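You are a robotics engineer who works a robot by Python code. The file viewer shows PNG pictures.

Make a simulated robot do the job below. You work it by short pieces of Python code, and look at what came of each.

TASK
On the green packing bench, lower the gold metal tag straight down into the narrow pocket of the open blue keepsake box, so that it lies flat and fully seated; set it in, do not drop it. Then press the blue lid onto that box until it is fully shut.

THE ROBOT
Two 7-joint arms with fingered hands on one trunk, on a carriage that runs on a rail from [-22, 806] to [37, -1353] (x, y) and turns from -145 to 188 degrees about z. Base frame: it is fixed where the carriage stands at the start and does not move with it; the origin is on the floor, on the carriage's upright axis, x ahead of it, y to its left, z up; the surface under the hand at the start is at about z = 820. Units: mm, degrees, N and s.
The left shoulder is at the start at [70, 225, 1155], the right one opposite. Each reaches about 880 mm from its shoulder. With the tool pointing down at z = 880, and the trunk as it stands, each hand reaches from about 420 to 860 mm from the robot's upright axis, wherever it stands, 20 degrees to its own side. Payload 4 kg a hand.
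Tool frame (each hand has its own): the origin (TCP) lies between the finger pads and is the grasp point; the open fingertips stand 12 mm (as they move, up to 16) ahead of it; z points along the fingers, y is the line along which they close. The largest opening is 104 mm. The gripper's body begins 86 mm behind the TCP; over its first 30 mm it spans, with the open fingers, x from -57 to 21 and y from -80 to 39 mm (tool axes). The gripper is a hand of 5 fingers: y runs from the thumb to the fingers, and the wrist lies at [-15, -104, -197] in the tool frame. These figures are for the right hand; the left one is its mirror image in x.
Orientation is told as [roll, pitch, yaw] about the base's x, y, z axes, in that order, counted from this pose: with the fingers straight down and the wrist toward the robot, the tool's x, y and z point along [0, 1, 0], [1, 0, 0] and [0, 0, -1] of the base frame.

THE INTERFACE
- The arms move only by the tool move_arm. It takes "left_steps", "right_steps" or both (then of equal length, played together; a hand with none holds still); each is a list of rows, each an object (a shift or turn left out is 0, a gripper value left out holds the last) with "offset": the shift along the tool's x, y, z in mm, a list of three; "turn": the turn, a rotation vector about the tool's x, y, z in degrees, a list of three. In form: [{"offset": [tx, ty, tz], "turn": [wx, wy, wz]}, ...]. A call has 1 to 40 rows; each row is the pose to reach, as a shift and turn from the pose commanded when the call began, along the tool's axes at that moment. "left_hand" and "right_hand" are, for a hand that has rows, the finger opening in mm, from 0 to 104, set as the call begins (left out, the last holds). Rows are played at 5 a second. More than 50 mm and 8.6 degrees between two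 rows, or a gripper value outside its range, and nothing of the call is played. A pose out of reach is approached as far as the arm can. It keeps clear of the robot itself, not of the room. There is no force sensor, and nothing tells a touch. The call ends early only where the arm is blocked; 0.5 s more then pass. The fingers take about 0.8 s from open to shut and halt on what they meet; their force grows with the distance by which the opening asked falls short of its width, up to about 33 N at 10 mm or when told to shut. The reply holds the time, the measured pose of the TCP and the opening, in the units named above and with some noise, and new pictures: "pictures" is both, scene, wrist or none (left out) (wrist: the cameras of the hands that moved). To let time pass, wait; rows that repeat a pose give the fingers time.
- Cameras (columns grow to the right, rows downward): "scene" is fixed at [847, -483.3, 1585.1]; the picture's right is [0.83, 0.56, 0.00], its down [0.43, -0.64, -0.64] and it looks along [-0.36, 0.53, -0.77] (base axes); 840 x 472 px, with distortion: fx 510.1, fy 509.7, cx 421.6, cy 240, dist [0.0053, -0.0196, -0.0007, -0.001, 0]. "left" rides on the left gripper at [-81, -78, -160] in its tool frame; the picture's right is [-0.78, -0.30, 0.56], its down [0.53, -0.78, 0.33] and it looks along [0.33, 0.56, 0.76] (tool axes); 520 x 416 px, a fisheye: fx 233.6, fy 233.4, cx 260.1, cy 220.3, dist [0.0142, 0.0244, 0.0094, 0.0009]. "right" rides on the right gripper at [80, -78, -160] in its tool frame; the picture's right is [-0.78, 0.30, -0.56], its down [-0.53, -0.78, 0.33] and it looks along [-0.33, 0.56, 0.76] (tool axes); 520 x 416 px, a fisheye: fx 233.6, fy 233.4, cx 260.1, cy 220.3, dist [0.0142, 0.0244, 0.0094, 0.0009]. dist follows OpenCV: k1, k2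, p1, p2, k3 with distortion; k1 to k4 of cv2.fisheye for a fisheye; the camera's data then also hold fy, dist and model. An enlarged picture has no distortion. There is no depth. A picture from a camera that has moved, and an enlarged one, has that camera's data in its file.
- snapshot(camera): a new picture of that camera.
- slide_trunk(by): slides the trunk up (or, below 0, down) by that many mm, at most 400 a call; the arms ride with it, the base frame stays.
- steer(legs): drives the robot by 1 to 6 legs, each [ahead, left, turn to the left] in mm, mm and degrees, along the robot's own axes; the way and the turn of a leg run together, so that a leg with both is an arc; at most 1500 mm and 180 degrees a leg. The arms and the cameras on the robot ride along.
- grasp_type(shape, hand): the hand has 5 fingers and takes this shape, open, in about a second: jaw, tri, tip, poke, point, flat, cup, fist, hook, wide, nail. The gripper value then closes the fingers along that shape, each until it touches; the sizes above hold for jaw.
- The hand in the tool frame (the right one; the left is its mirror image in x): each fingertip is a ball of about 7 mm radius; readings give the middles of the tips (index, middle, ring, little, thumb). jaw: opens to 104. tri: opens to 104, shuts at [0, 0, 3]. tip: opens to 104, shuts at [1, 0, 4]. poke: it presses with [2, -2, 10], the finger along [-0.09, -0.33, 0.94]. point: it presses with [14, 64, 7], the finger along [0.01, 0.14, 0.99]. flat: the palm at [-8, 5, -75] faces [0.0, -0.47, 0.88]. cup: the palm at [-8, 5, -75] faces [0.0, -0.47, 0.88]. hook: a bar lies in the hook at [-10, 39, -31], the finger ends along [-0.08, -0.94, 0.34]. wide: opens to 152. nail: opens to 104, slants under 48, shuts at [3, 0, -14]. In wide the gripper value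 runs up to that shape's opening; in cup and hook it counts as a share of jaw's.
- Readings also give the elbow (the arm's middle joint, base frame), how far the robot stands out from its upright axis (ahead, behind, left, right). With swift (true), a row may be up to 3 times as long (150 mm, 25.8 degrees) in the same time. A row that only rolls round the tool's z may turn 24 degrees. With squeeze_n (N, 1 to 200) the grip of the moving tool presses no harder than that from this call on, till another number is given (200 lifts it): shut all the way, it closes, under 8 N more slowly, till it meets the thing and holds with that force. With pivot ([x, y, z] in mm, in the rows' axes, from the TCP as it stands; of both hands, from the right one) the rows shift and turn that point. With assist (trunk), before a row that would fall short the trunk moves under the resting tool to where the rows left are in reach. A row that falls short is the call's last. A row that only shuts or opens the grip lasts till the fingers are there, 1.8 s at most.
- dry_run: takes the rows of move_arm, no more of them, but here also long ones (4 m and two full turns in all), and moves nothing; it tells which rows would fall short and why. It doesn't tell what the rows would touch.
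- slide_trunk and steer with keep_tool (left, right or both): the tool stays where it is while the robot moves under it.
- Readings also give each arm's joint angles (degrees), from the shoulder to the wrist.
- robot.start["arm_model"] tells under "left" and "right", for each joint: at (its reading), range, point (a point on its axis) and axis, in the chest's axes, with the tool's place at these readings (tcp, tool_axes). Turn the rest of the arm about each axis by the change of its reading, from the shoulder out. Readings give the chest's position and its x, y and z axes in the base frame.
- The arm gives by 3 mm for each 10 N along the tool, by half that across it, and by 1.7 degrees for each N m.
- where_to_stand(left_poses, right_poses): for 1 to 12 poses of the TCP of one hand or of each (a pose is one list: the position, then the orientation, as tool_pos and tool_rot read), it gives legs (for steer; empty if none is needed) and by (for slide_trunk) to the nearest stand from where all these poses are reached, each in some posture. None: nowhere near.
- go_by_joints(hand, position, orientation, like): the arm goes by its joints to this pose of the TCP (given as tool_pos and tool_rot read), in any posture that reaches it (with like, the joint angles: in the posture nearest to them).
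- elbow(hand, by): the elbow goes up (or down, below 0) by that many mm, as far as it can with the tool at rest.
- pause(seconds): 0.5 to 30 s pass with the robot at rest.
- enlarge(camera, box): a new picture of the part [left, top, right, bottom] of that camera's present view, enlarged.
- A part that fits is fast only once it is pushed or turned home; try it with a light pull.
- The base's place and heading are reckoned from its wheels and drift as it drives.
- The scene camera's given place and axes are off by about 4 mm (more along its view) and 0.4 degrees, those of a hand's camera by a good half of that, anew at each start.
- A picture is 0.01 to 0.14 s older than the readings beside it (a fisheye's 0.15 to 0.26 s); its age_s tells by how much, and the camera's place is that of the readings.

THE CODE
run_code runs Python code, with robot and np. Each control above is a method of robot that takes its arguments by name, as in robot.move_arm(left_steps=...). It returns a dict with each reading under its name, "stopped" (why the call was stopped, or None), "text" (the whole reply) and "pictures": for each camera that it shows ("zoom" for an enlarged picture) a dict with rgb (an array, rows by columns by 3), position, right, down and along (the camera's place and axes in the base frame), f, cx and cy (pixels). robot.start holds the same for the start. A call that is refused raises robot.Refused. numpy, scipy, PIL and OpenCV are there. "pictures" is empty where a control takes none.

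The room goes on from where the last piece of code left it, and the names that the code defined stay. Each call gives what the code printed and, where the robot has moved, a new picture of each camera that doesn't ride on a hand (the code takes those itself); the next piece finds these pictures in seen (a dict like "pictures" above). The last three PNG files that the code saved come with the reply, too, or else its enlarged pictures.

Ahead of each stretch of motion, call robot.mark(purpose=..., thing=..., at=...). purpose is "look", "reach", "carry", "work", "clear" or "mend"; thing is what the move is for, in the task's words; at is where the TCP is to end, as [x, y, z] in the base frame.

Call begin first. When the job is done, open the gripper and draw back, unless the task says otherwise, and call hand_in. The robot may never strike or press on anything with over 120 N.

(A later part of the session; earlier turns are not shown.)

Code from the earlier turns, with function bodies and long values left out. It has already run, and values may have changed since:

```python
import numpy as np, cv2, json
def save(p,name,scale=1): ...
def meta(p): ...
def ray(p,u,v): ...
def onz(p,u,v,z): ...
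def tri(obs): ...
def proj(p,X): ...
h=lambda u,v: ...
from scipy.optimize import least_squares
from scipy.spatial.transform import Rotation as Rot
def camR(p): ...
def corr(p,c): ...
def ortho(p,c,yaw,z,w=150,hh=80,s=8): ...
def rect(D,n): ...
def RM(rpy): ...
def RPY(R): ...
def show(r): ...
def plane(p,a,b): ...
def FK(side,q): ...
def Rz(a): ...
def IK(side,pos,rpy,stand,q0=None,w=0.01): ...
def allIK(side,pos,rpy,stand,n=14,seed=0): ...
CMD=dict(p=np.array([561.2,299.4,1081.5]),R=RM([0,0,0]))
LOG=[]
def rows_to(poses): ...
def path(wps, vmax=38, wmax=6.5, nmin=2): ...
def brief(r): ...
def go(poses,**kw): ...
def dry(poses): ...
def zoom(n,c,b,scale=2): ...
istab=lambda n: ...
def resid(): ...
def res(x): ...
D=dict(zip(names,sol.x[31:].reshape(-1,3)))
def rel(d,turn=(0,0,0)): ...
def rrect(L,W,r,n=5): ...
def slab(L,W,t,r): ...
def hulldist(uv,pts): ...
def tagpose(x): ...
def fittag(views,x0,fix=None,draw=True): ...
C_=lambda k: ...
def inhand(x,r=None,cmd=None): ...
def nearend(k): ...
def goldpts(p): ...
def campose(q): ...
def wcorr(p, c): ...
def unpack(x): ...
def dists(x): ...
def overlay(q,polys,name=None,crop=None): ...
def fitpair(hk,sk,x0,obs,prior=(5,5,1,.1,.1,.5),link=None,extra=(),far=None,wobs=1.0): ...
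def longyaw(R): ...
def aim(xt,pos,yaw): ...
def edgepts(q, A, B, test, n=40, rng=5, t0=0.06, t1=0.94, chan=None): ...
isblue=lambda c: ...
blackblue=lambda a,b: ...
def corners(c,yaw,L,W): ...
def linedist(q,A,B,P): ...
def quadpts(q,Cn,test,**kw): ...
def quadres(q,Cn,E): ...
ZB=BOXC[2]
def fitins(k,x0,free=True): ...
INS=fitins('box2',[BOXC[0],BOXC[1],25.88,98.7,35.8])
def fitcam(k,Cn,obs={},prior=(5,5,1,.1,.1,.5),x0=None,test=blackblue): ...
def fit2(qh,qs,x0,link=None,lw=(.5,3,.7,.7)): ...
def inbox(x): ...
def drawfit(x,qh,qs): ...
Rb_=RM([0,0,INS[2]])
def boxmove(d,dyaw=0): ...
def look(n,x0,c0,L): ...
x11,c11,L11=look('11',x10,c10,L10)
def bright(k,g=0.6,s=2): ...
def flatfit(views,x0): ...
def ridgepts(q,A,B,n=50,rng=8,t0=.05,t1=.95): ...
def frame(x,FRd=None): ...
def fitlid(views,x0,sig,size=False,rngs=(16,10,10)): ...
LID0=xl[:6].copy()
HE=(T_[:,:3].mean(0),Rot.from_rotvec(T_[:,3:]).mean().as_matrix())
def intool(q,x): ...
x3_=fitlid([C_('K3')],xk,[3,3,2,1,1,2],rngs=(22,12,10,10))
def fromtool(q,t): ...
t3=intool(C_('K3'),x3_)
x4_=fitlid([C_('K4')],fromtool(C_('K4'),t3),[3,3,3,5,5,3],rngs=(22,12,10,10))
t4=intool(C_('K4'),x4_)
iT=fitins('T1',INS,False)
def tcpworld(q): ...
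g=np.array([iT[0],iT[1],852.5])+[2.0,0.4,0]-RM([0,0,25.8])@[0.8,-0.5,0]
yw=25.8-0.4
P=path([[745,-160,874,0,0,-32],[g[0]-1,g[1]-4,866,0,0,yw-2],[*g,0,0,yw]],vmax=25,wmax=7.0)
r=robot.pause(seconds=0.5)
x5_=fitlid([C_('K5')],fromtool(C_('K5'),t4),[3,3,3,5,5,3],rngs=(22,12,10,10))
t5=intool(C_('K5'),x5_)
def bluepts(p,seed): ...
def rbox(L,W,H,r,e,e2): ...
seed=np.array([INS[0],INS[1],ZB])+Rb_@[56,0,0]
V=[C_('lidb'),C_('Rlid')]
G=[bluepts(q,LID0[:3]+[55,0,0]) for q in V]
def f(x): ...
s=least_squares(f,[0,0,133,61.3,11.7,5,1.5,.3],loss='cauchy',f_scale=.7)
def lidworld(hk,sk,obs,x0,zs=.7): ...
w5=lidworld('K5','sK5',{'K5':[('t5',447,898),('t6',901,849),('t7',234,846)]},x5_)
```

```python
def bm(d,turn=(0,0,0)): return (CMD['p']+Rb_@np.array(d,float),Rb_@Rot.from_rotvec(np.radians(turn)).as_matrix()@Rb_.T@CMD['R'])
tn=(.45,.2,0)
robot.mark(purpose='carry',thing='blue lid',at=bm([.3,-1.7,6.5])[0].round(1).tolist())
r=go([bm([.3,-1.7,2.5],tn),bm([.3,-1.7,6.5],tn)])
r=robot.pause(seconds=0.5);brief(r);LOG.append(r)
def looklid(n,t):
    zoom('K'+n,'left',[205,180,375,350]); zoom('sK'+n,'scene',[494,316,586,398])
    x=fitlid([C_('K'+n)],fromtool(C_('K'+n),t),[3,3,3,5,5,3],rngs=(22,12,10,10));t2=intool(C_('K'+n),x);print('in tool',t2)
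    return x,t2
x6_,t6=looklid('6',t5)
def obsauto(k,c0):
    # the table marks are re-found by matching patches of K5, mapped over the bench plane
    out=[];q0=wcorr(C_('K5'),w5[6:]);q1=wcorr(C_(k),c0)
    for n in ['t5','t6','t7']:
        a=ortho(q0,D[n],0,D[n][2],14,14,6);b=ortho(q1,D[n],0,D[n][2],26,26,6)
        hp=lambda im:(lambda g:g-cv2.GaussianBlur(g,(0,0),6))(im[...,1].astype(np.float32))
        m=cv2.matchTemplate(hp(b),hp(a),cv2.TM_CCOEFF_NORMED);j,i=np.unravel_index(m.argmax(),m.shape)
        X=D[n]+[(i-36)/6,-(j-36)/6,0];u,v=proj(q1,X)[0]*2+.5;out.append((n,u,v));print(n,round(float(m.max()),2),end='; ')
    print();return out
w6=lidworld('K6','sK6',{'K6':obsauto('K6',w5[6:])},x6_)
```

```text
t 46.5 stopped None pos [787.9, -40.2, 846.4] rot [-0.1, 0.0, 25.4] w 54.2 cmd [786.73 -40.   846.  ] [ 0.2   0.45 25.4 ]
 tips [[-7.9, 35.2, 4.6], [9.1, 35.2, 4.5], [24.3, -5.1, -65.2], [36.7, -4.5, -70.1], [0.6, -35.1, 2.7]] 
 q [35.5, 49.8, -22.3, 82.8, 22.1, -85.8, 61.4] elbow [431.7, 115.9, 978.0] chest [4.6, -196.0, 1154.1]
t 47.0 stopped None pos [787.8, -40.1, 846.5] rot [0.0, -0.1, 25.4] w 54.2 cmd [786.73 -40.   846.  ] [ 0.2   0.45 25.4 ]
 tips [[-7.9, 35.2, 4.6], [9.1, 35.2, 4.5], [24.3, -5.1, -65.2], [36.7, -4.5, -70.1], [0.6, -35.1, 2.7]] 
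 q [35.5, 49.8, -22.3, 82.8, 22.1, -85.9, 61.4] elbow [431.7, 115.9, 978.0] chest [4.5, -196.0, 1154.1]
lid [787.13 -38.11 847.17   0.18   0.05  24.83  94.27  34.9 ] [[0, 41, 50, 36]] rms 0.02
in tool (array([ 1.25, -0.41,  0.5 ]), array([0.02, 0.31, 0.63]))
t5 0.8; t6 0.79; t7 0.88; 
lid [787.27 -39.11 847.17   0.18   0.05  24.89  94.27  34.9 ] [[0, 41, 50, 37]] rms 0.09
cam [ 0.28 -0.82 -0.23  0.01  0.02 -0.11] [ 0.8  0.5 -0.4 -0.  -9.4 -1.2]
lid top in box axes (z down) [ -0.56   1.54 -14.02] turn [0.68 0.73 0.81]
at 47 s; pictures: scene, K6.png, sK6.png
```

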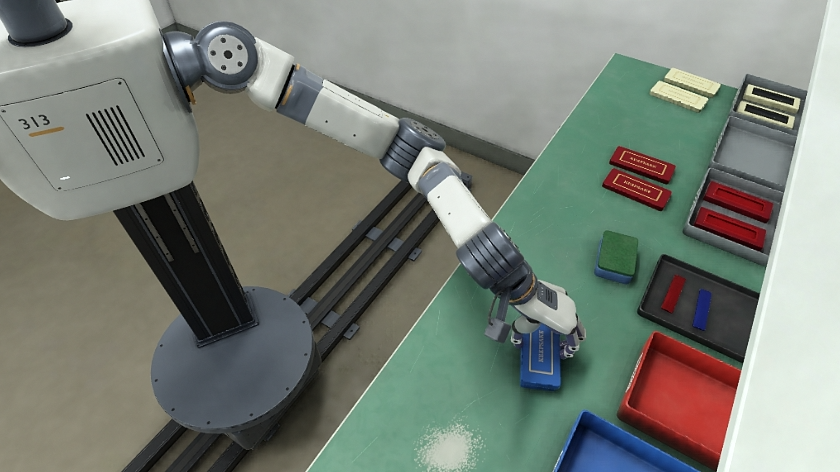

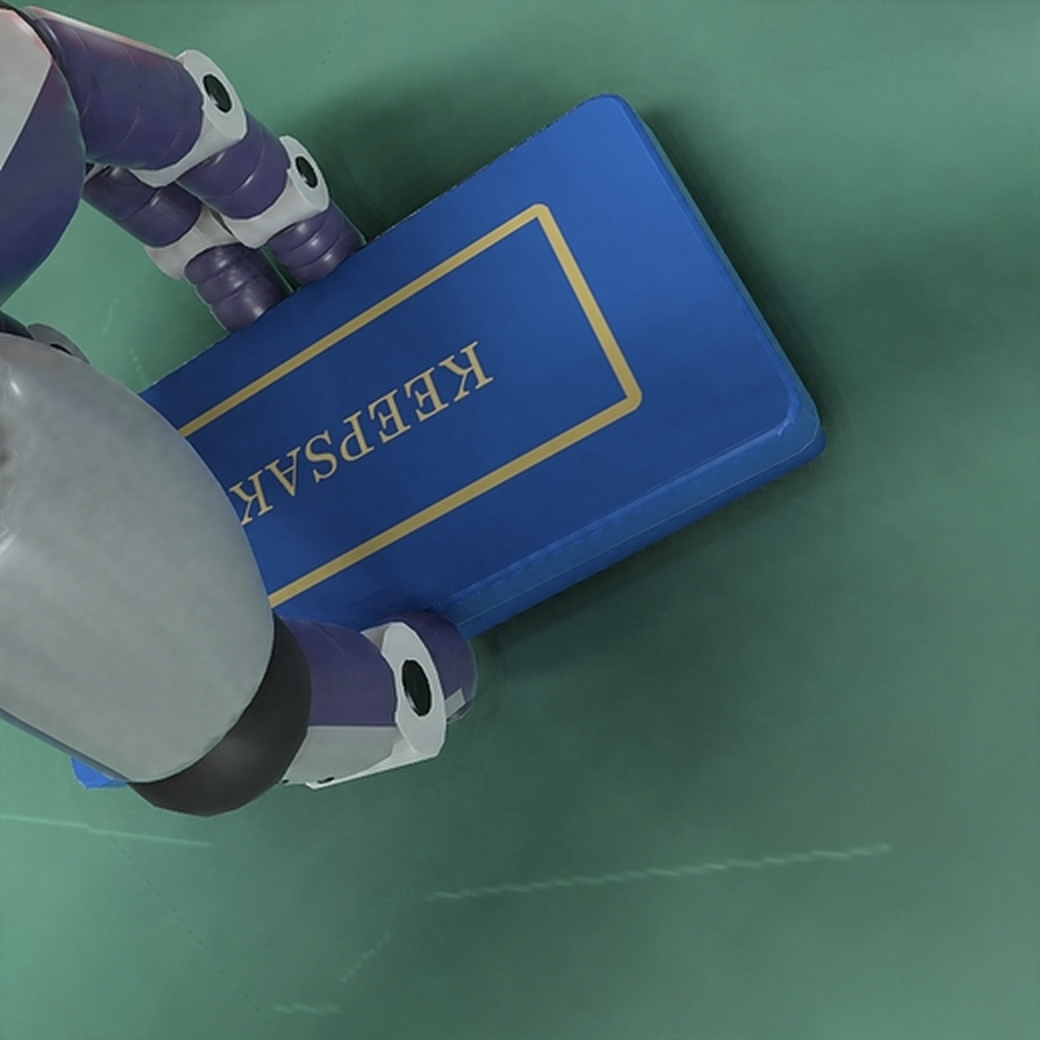

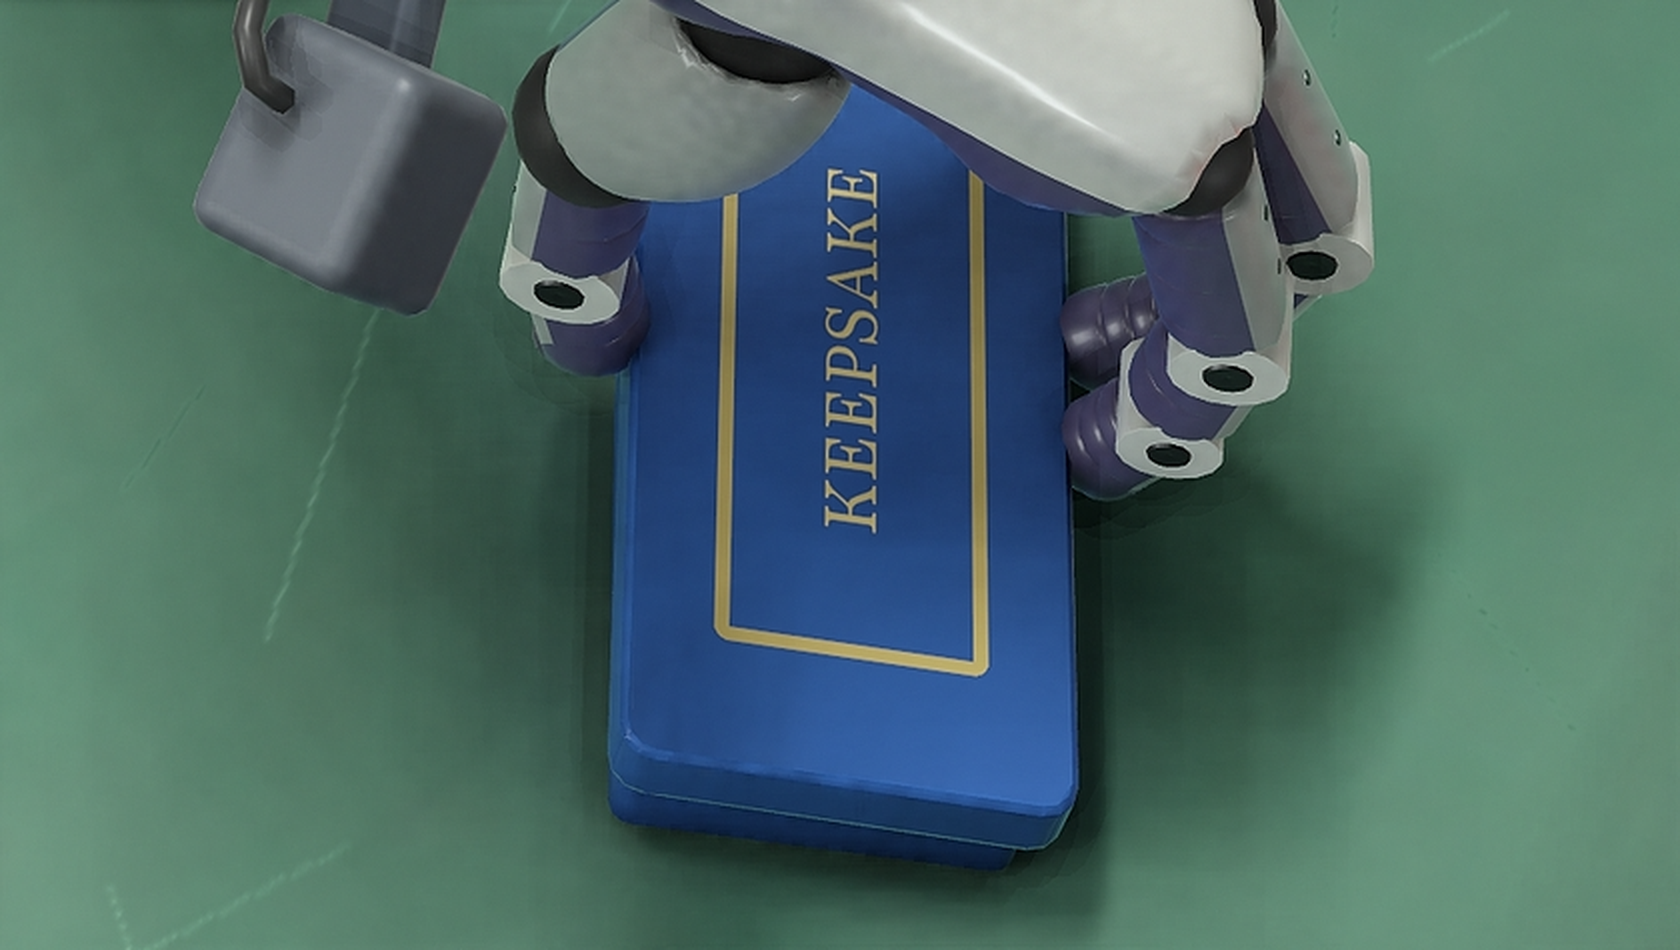

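```python
r=go([bm([.4,-1.5,0.5],(-.5,-.6,-.8))])
r=robot.pause(seconds=0.5);brief(r);LOG.append(r)
x7_,t7=looklid('7',t6)
ob=obsauto('K7',w6[6:]);w7=lidworld('K7','sK7',{'K7':ob[:2]},x7_)
```

```text
t 47.6 stopped None pos [785.2, -41.5, 845.6] rot [-0.7, -0.7, 26.2] w 54.1 cmd [785.2 -40.3 845.5] [-0.4  -0.05 26.2 ]
 tips [[-7.9, 35.2, 4.6], [8.6, 36.3, 3.8], [24.3, -5.1, -65.2], [36.7, -4.5, -70.1], [0.2, -34.3, 3.1]] 
 q [34.8, 49.7, -22.2, 83.6, 21.3, -86.0, 62.8] elbow [429.3, 112.9, 977.6] chest [4.4, -196.0, 1154.1]
t 48.1 stopped None pos [785.2, -41.5, 845.3] rot [-0.6, -0.7, 26.3] w 54.1 cmd [785.2 -40.3 845.5] [-0.4  -0.05 26.2 ]
 tips [[-7.9, 35.2, 4.6], [8.6, 36.3, 3.8], [24.3, -5.1, -65.2], [36.7, -4.5, -70.1], [0.2, -34.3, 3.1]] 
 q [34.8, 49.7, -22.2, 83.6, 21.3, -86.0, 62.9] elbow [429.3, 112.9, 977.6] chest [4.5, -196.0, 1154.1]
lid [785.71 -39.99 844.26  -0.95  -0.52  25.87  94.27  34.9 ] [[0, 41, 50, 36]] rms 0.02
in tool (array([ 1.14, -0.35,  0.55]), array([ 0.03, -0.36,  0.36]))
t5 0.78; t6 0.76; t7 0.49; 
lid [785.58 -39.32 844.26  -0.95  -0.52  25.95  94.27  34.9 ] [[0, 42, 50, 37]] rms 0.06
cam [ 0.16  0.55  0.04 -0.01 -0.01  0.06] [ 0.1 -0.1  0.1  0.1]
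lid top in box axes (z down) [ -0.17  -0.07 -10.99] turn [-0.17 -0.9  -0.16]
at 48 s; pictures: scene, K7.png, sK7.png
```

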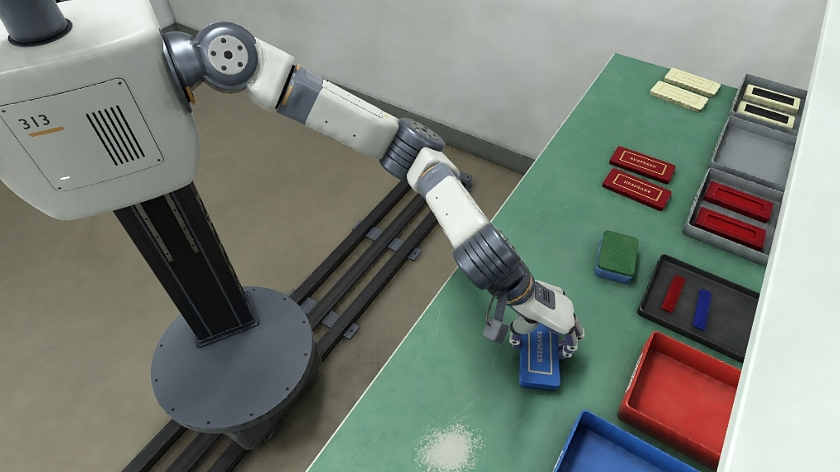

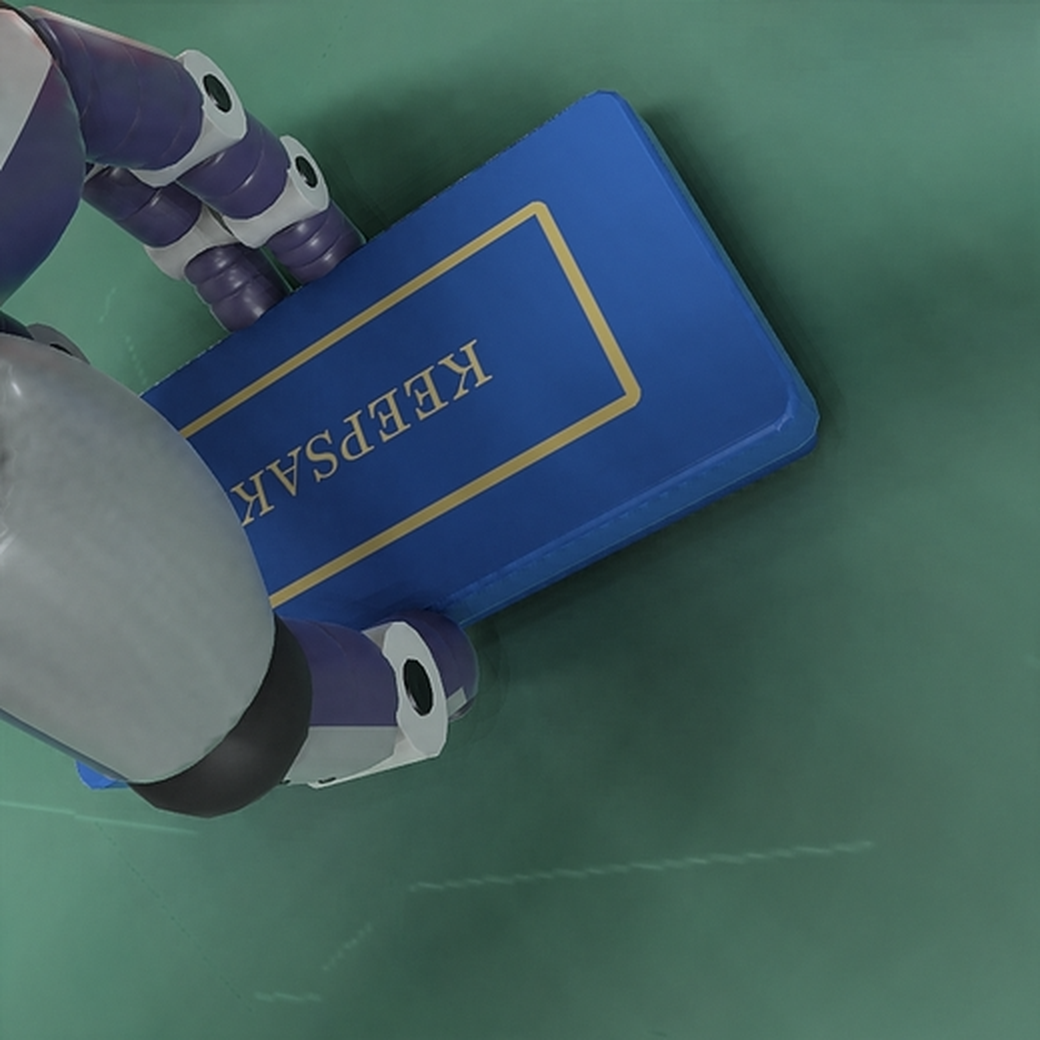

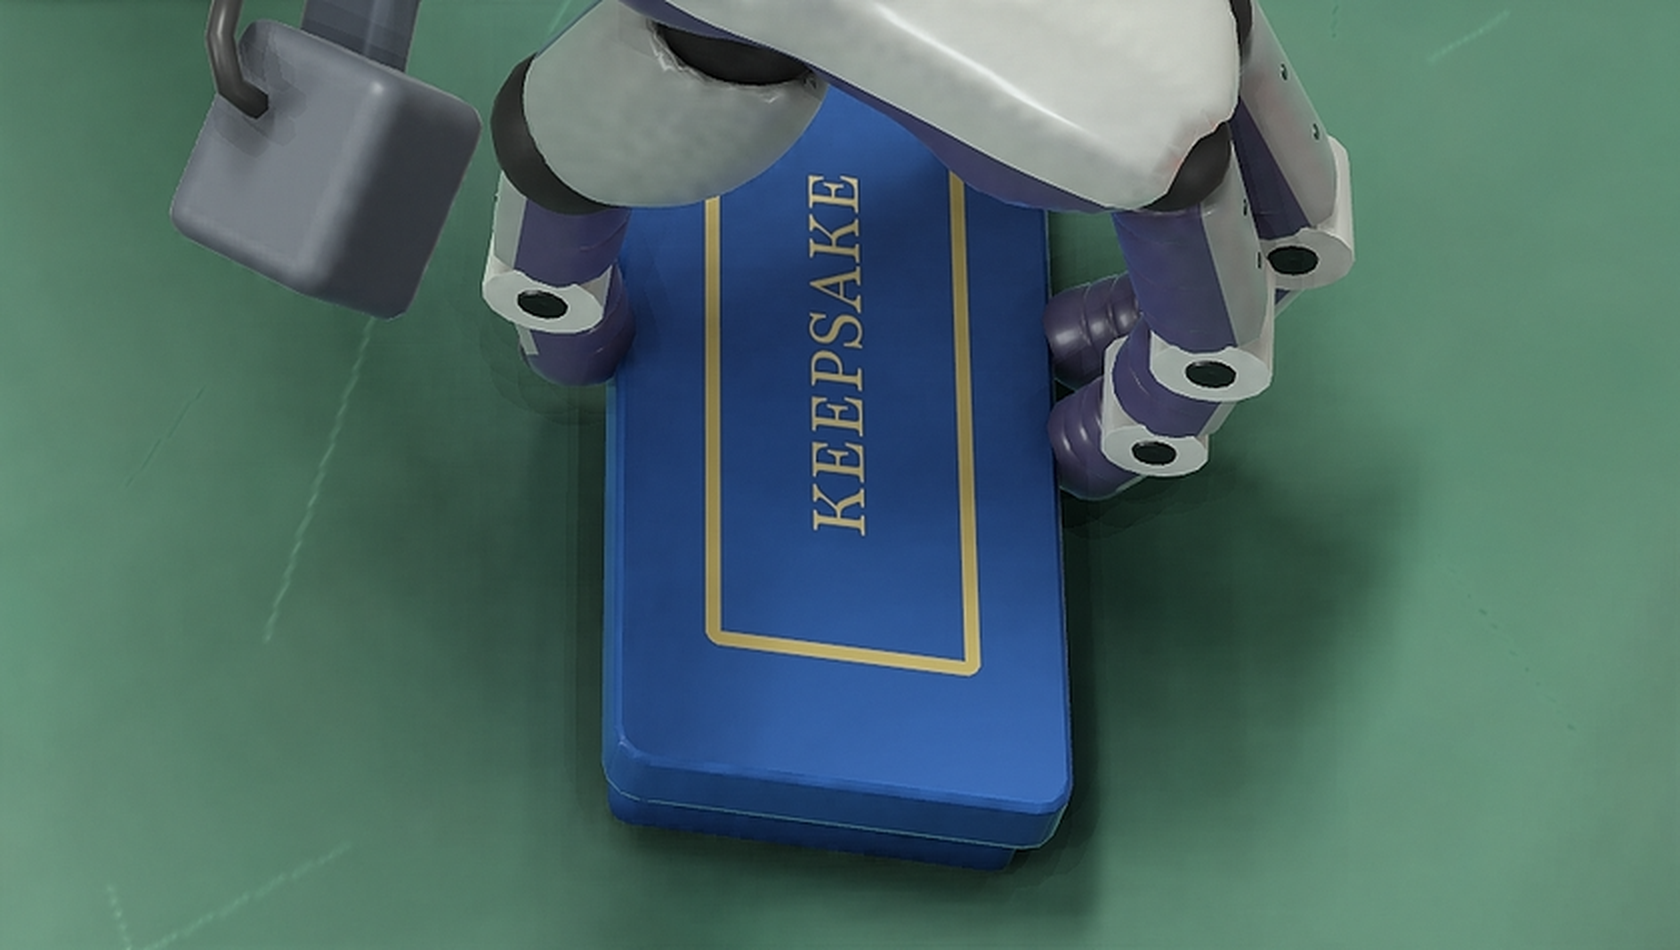

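```python
robot.mark(purpose='work',thing='blue lid',at=bm([0,0,11])[0].round(1).tolist())
r=go([bm([0,0,d],(0,.3,0)) for d in (2,4.5,7)])
r=robot.pause(seconds=0.5);brief(r);LOG.append(r)
x8_,t8=looklid('8',t7)
ob=obsauto('K8',w7[6:]);w8=lidworld('K8','sK8',{'K8':ob[:2]},x8_)
```

```text
t 48.9 stopped None pos [786.2, -41.2, 840.7] rot [-0.6, -0.7, 26.3] w 54.3 cmd [785.2 -40.3 838.5] [-0.1  -0.05 26.2 ]
 tips [[-7.9, 35.2, 4.6], [8.3, 35.0, 3.9], [24.3, -5.1, -65.2], [36.7, -4.5, -70.1], [-0.8, -35.1, 3.0]] 
 q [34.3, 49.5, -22.3, 83.3, 21.0, -85.3, 63.1] elbow [427.3, 113.6, 977.3] chest [4.5, -196.0, 1154.1]
t 49.4 stopped None pos [786.2, -41.2, 840.8] rot [-0.4, -0.6, 26.2] w 54.3 cmd [785.2 -40.3 838.5] [-0.1  -0.05 26.2 ]
 tips [[-7.9, 35.2, 4.6], [8.3, 35.0, 3.9], [24.3, -5.1, -65.2], [36.7, -4.5, -70.1], [-0.8, -35.1, 3.0]] 
 q [34.3, 49.5, -22.3, 83.3, 21.0, -85.3, 63.1] elbow [427.3, 113.6, 977.3] chest [4.5, -196.0, 1154.1]
lid [786.16 -40.53 838.68  -0.51  -0.88  27.02  94.27  34.9 ] [[0, 41, 50, 37]] rms 0.04
in tool (array([ 0.46, -0.6 ,  0.84]), array([-0.36, -0.01, -0.7 ]))
t5 0.79; t6 0.74; t7 0.35; 
lid [785.31 -40.61 838.68  -0.51  -0.88  27.03  94.27  34.9 ] [[0, 42, 50, 38]] rms 0.08
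cam [-0.69  0.05 -0.19 -0.01  0.   -0.04] [ 0.1 -0.  -0.2  0. ]
lid top in box axes (z down) [-1.07 -0.84 -5.27] turn [-0.44 -0.32 -1.27]
at 49 s; pictures: scene, K8.png, sK8.png
```

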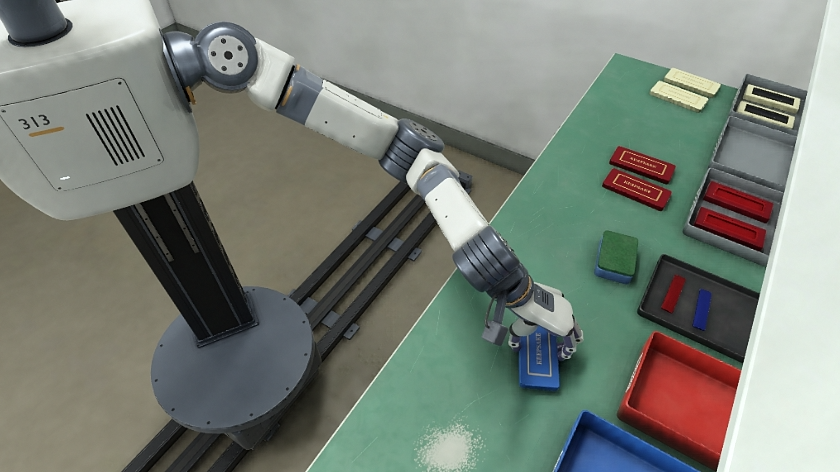

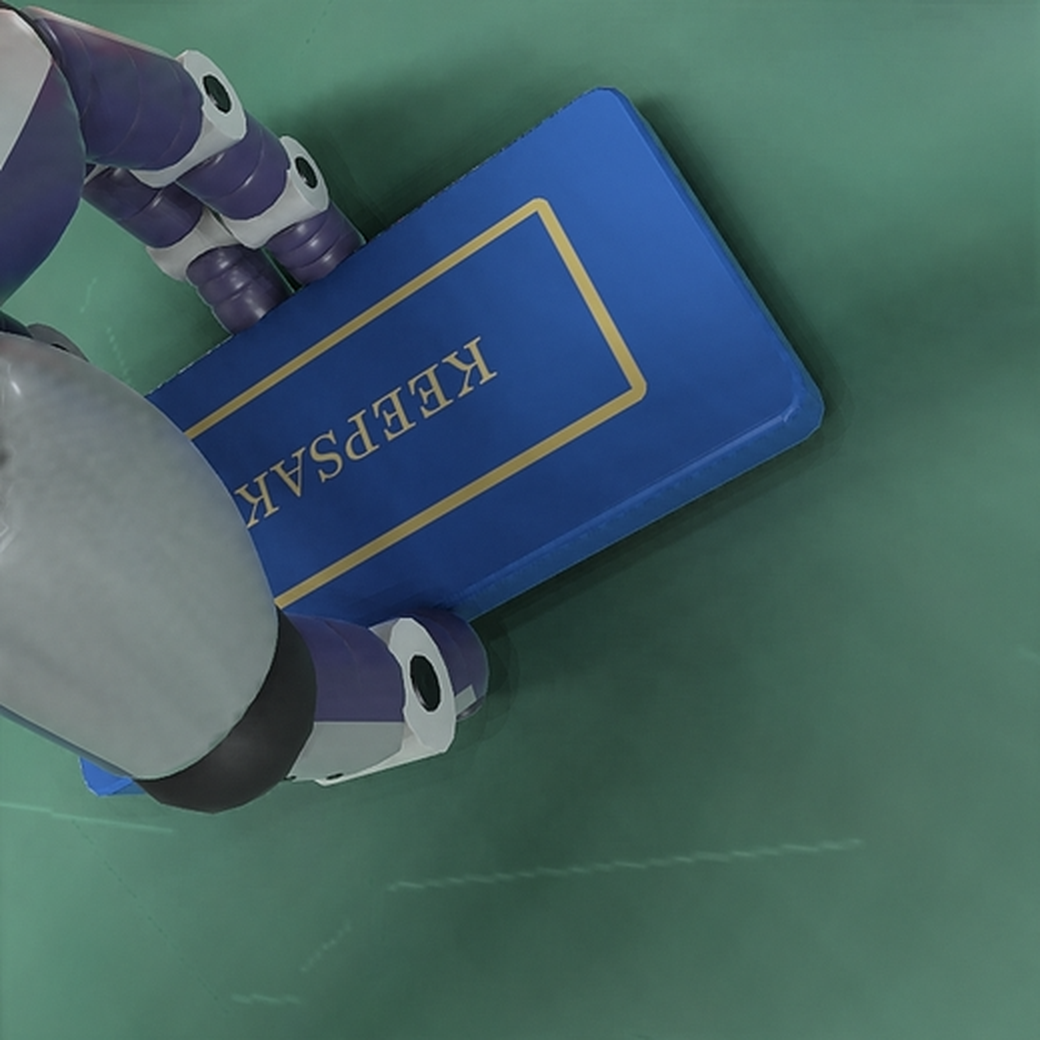

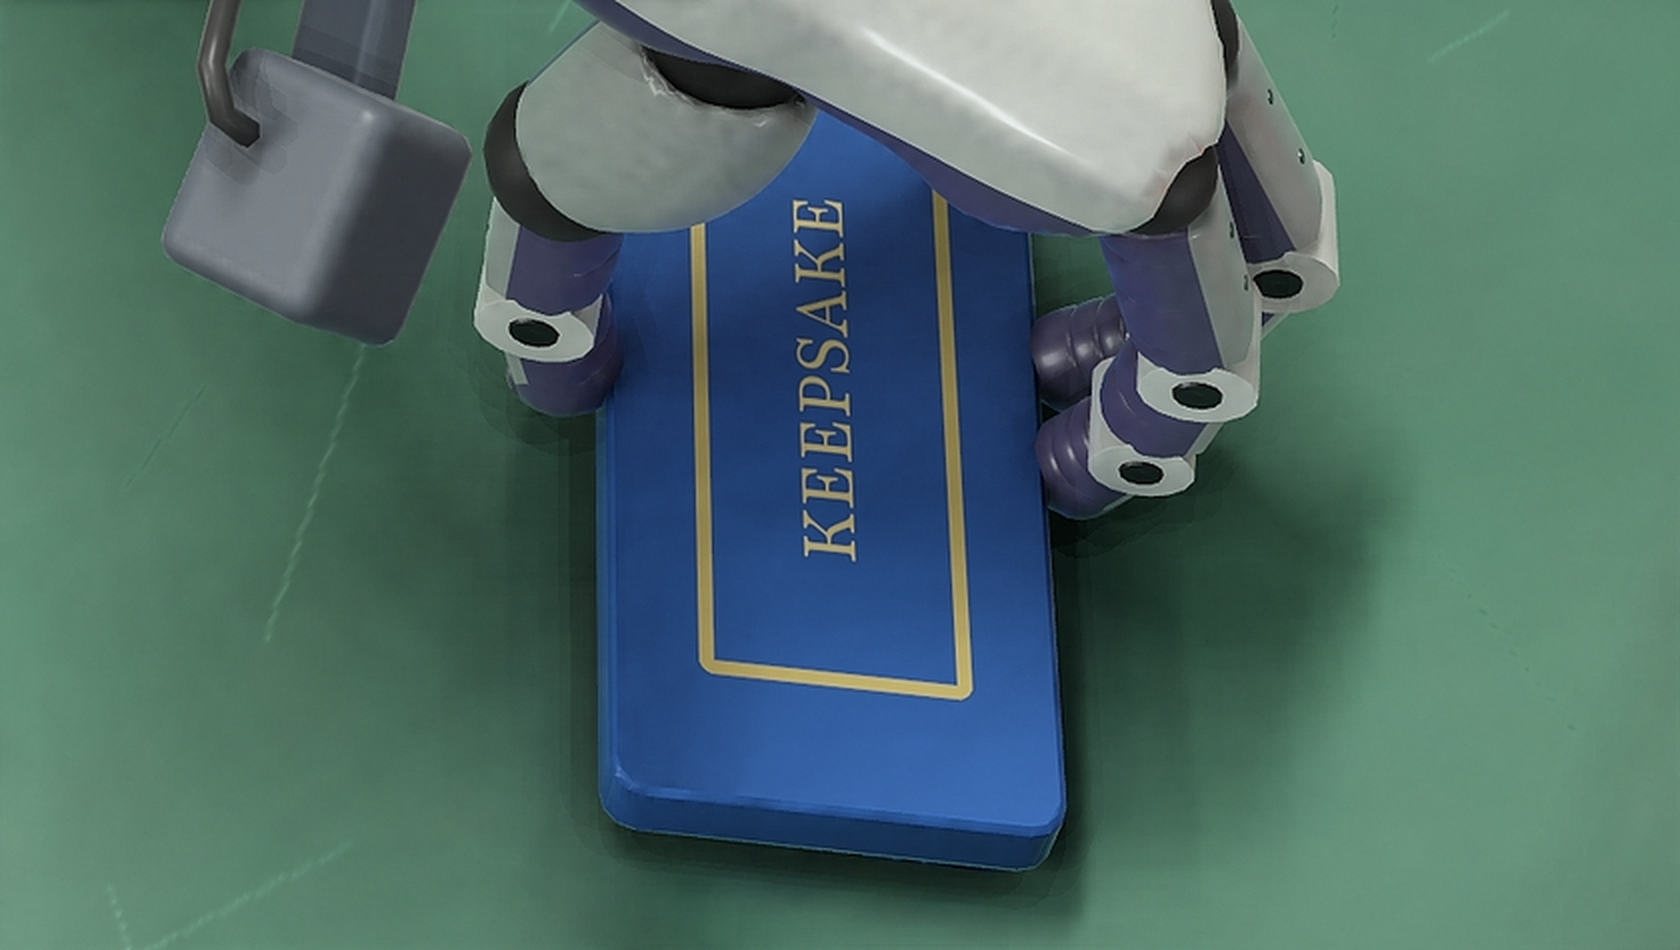

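```python
r=go([bm([.3,.3,d],(0,0,.4)) for d in (2,4,6)])
r=robot.pause(seconds=0.5);brief(r);LOG.append(r)
x9_,t9=looklid('9',t8)
ob=obsauto('K9',w8[6:]);w9=lidworld('K9','sK9',{'K9':ob[:2]},x9_)
```

```text
t 50.3 stopped None pos [785.0, -41.1, 838.4] rot [-0.1, -0.6, 25.8] w 54.3 cmd [785.34 -39.9  832.5 ] [-0.1  -0.05 25.8 ]
 tips [[-7.9, 35.2, 4.6], [8.3, 35.0, 3.9], [24.3, -5.1, -65.2], [36.7, -4.5, -70.1], [-0.8, -35.1, 3.0]] 
 q [34.1, 49.5, -22.4, 83.1, 20.9, -84.9, 62.7] elbow [427.3, 113.6, 977.3] chest [4.0, -195.4, 1153.8]
t 50.8 stopped None pos [784.9, -41.1, 838.4] rot [-0.1, -0.6, 25.8] w 54.3 cmd [785.34 -39.9  832.5 ] [-0.1  -0.05 25.8 ]
 tips [[-7.9, 35.2, 4.6], [8.3, 35.0, 3.9], [24.3, -5.1, -65.2], [36.7, -4.5, -70.1], [-0.8, -35.1, 3.0]] 
 q [34.1, 49.5, -22.4, 83.1, 21.0, -84.9, 62.7] elbow [430.7, 110.7, 974.6] chest [4.0, -195.6, 1153.7]
lid [785.71 -39.2  837.99   0.02  -0.57  26.88  94.27  34.9 ] [[0, 41, 50, 37]] rms 0.03
in tool (array([ 0.23, -0.21,  0.47]), array([-0.03,  0.3 , -1.08]))
t5 0.79; t6 0.73; t7 0.38; 
lid [785.01 -40.61 837.99   0.02  -0.56  26.94  94.27  34.9 ] [[0, 41, 50, 37]] rms 0.13
cam [-0.35 -0.89 -0.89 -0.03  0.01 -0.01] [ 0.2  0.1 -0.6 -0.1]
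lid top in box axes (z down) [-0.72 -1.05 -4.21] turn [ 0.15  0.31 -1.22]
at 51 s; pictures: scene, K9.png, sK9.png
```

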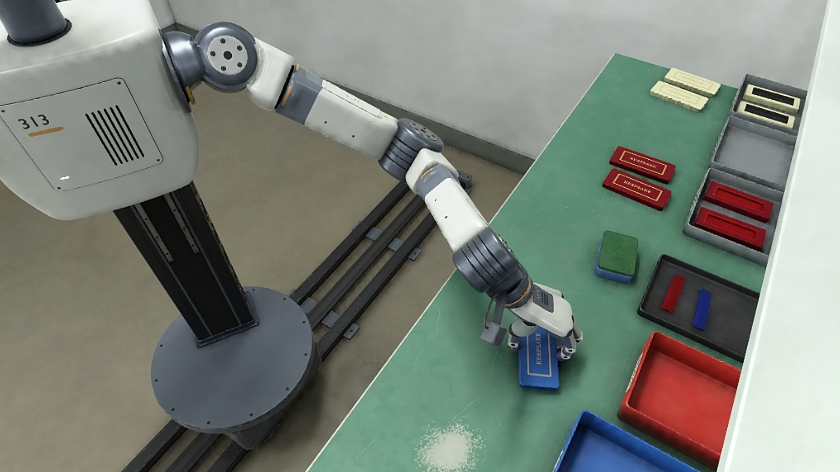

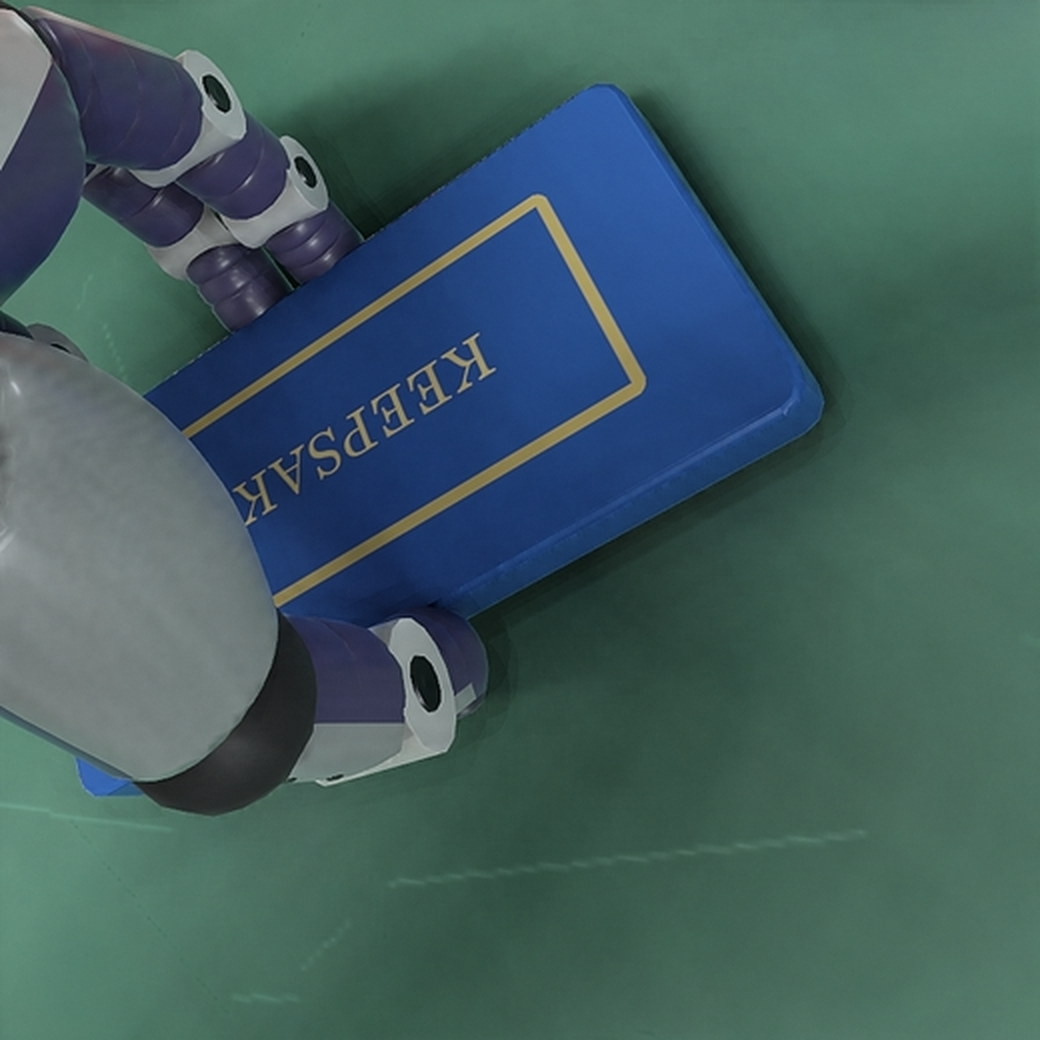

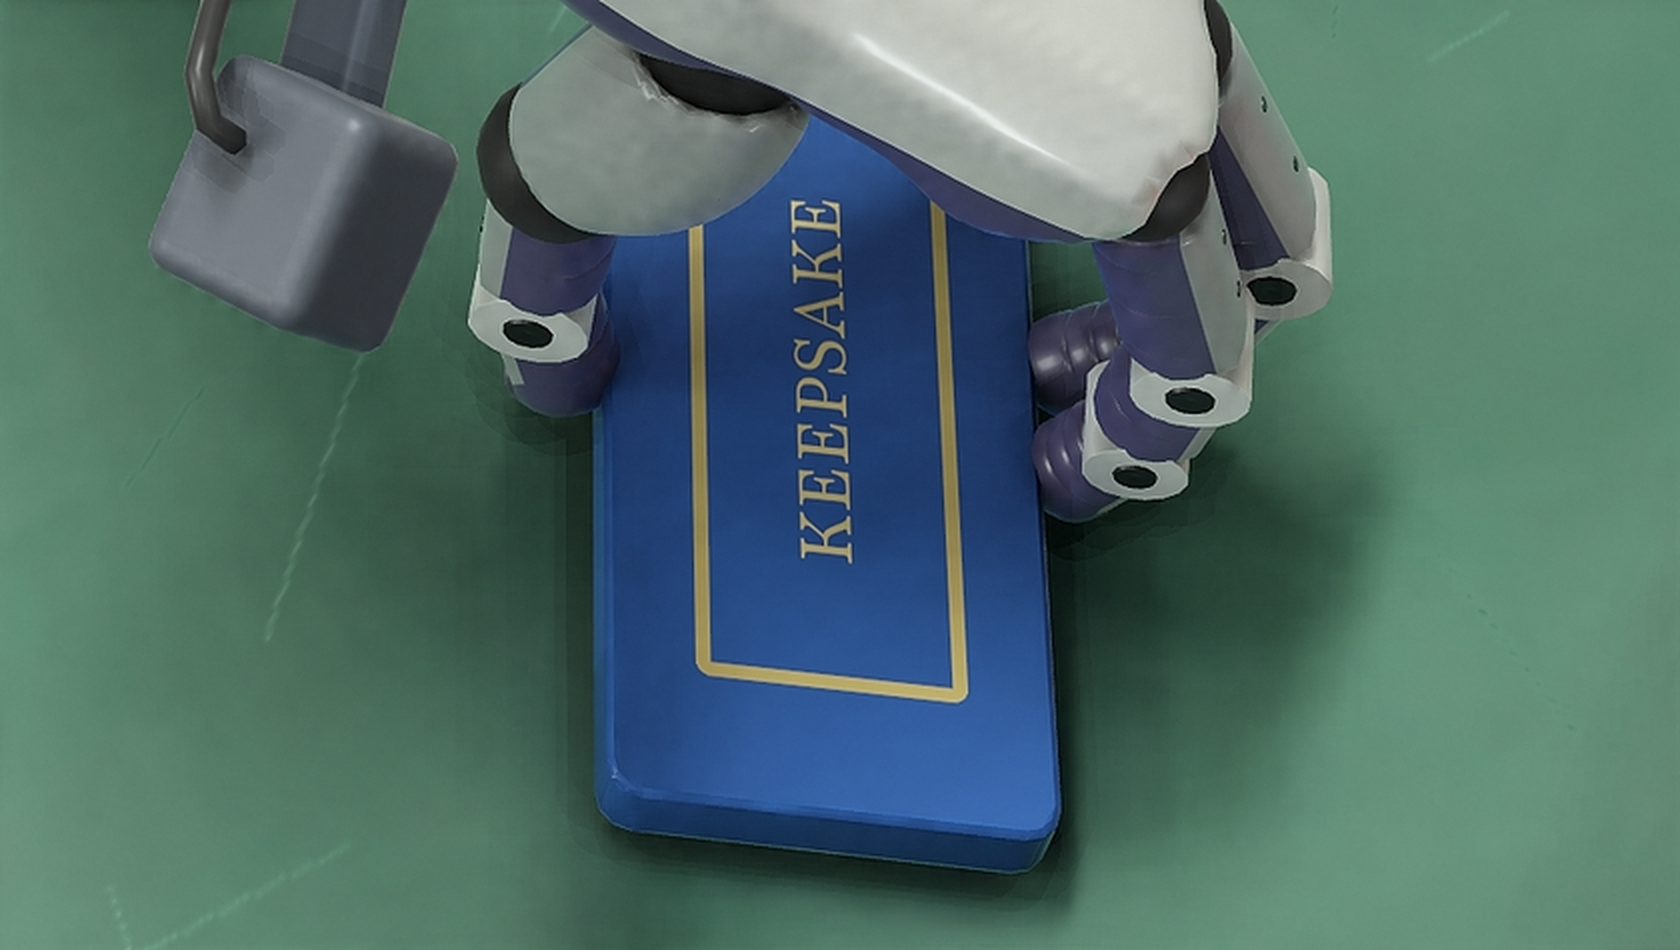

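```python
r=go([bm([0,0,d]) for d in (1.5,3.5,5.5)],squeeze_n=30)
r=robot.pause(seconds=0.5);brief(r);LOG.append(r)
x10_,t10=looklid('10',t9)
ob=obsauto('K10',w9[6:]);w10=lidworld('K10','sK10',{'K10':ob[:2]},x10_)
def sceneonly(k,x0):
    x=fitlid([C_(k)],np.r_[x0[:2],838,0,0,x0[5]],[4,4,.001,.001,.001,2],rngs=(20,12,9));return (x[:3]-[iT[0],iT[1],838])@Rb_
for k in ['sK8','sK9','sK10']: print(k,sceneonly(k,w9))
```

```text
t 51.7 stopped None pos [786.4, -41.4, 835.8] rot [-0.7, -0.7, 25.8] w 48.8 cmd [785.34 -39.9  827.  ] [-0.1  -0.05 25.8 ]
 tips [[-7.9, 35.2, 4.6], [8.8, 35.0, 4.1], [24.3, -5.1, -65.2], [36.7, -4.5, -70.1], [-0.8, -35.1, 3.0]] 
 q [33.8, 49.4, -22.2, 82.8, 20.9, -84.2, 62.8] elbow [428.4, 112.9, 976.1] chest [2.9, -196.1, 1154.1]
t 52.2 stopped None pos [786.4, -41.4, 835.7] rot [-0.7, -0.8, 25.8] w 48.5 cmd [785.34 -39.9  827.  ] [-0.1  -0.05 25.8 ]
 tips [[-7.9, 35.2, 4.6], [8.8, 35.0, 4.1], [24.3, -5.1, -65.2], [36.7, -4.5, -70.1], [-0.8, -35.1, 3.0]] 
 q [33.8, 49.4, -22.1, 82.9, 20.9, -84.2, 62.9] elbow [426.4, 113.0, 974.6] chest [3.1, -196.1, 1154.0]
lid [785.01 -40.15 836.33   0.    -0.82  26.81  94.27  34.9 ] [[0, 41, 50, 36]] rms 0.03
in tool (array([ 0.77, -0.04, -0.09]), array([-0.17,  0.7 , -1.  ]))
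t5 0.79; t6 0.75; t7 0.45; 
lid [785.09 -39.7  836.33   0.    -0.82  26.95  94.27  34.9 ] [[0, 41, 50, 37]] rms 0.15
cam [ 0.86  0.22  0.02 -0.   -0.01  0.09] [ 0.1 -0.1  0.1  0. ]
lid top in box axes (z down) [-0.74 -0.87 -4.14] turn [ 0.25  0.28 -1.25]
lid [785.18 -40.05 838.     0.    -0.    27.15  94.27  34.9 ] [[0, 42, 50, 37]] rms 0.11
sK8 [-0.38 -0.64 -0.  ]
lid [785.01 -40.62 838.     0.     0.    26.97  94.27  34.9 ] [[0, 41, 50, 37]] rms 0.05
sK9 [-0.82 -1.04  0.  ]
lid [785.18 -40.59 838.     0.     0.    26.99  94.27  34.9 ] [[0, 41, 50, 37]] rms 0.05
sK10 [-0.87 -0.88  0.  ]
at 52 s; pictures: scene, K10.png, sK10.png
```

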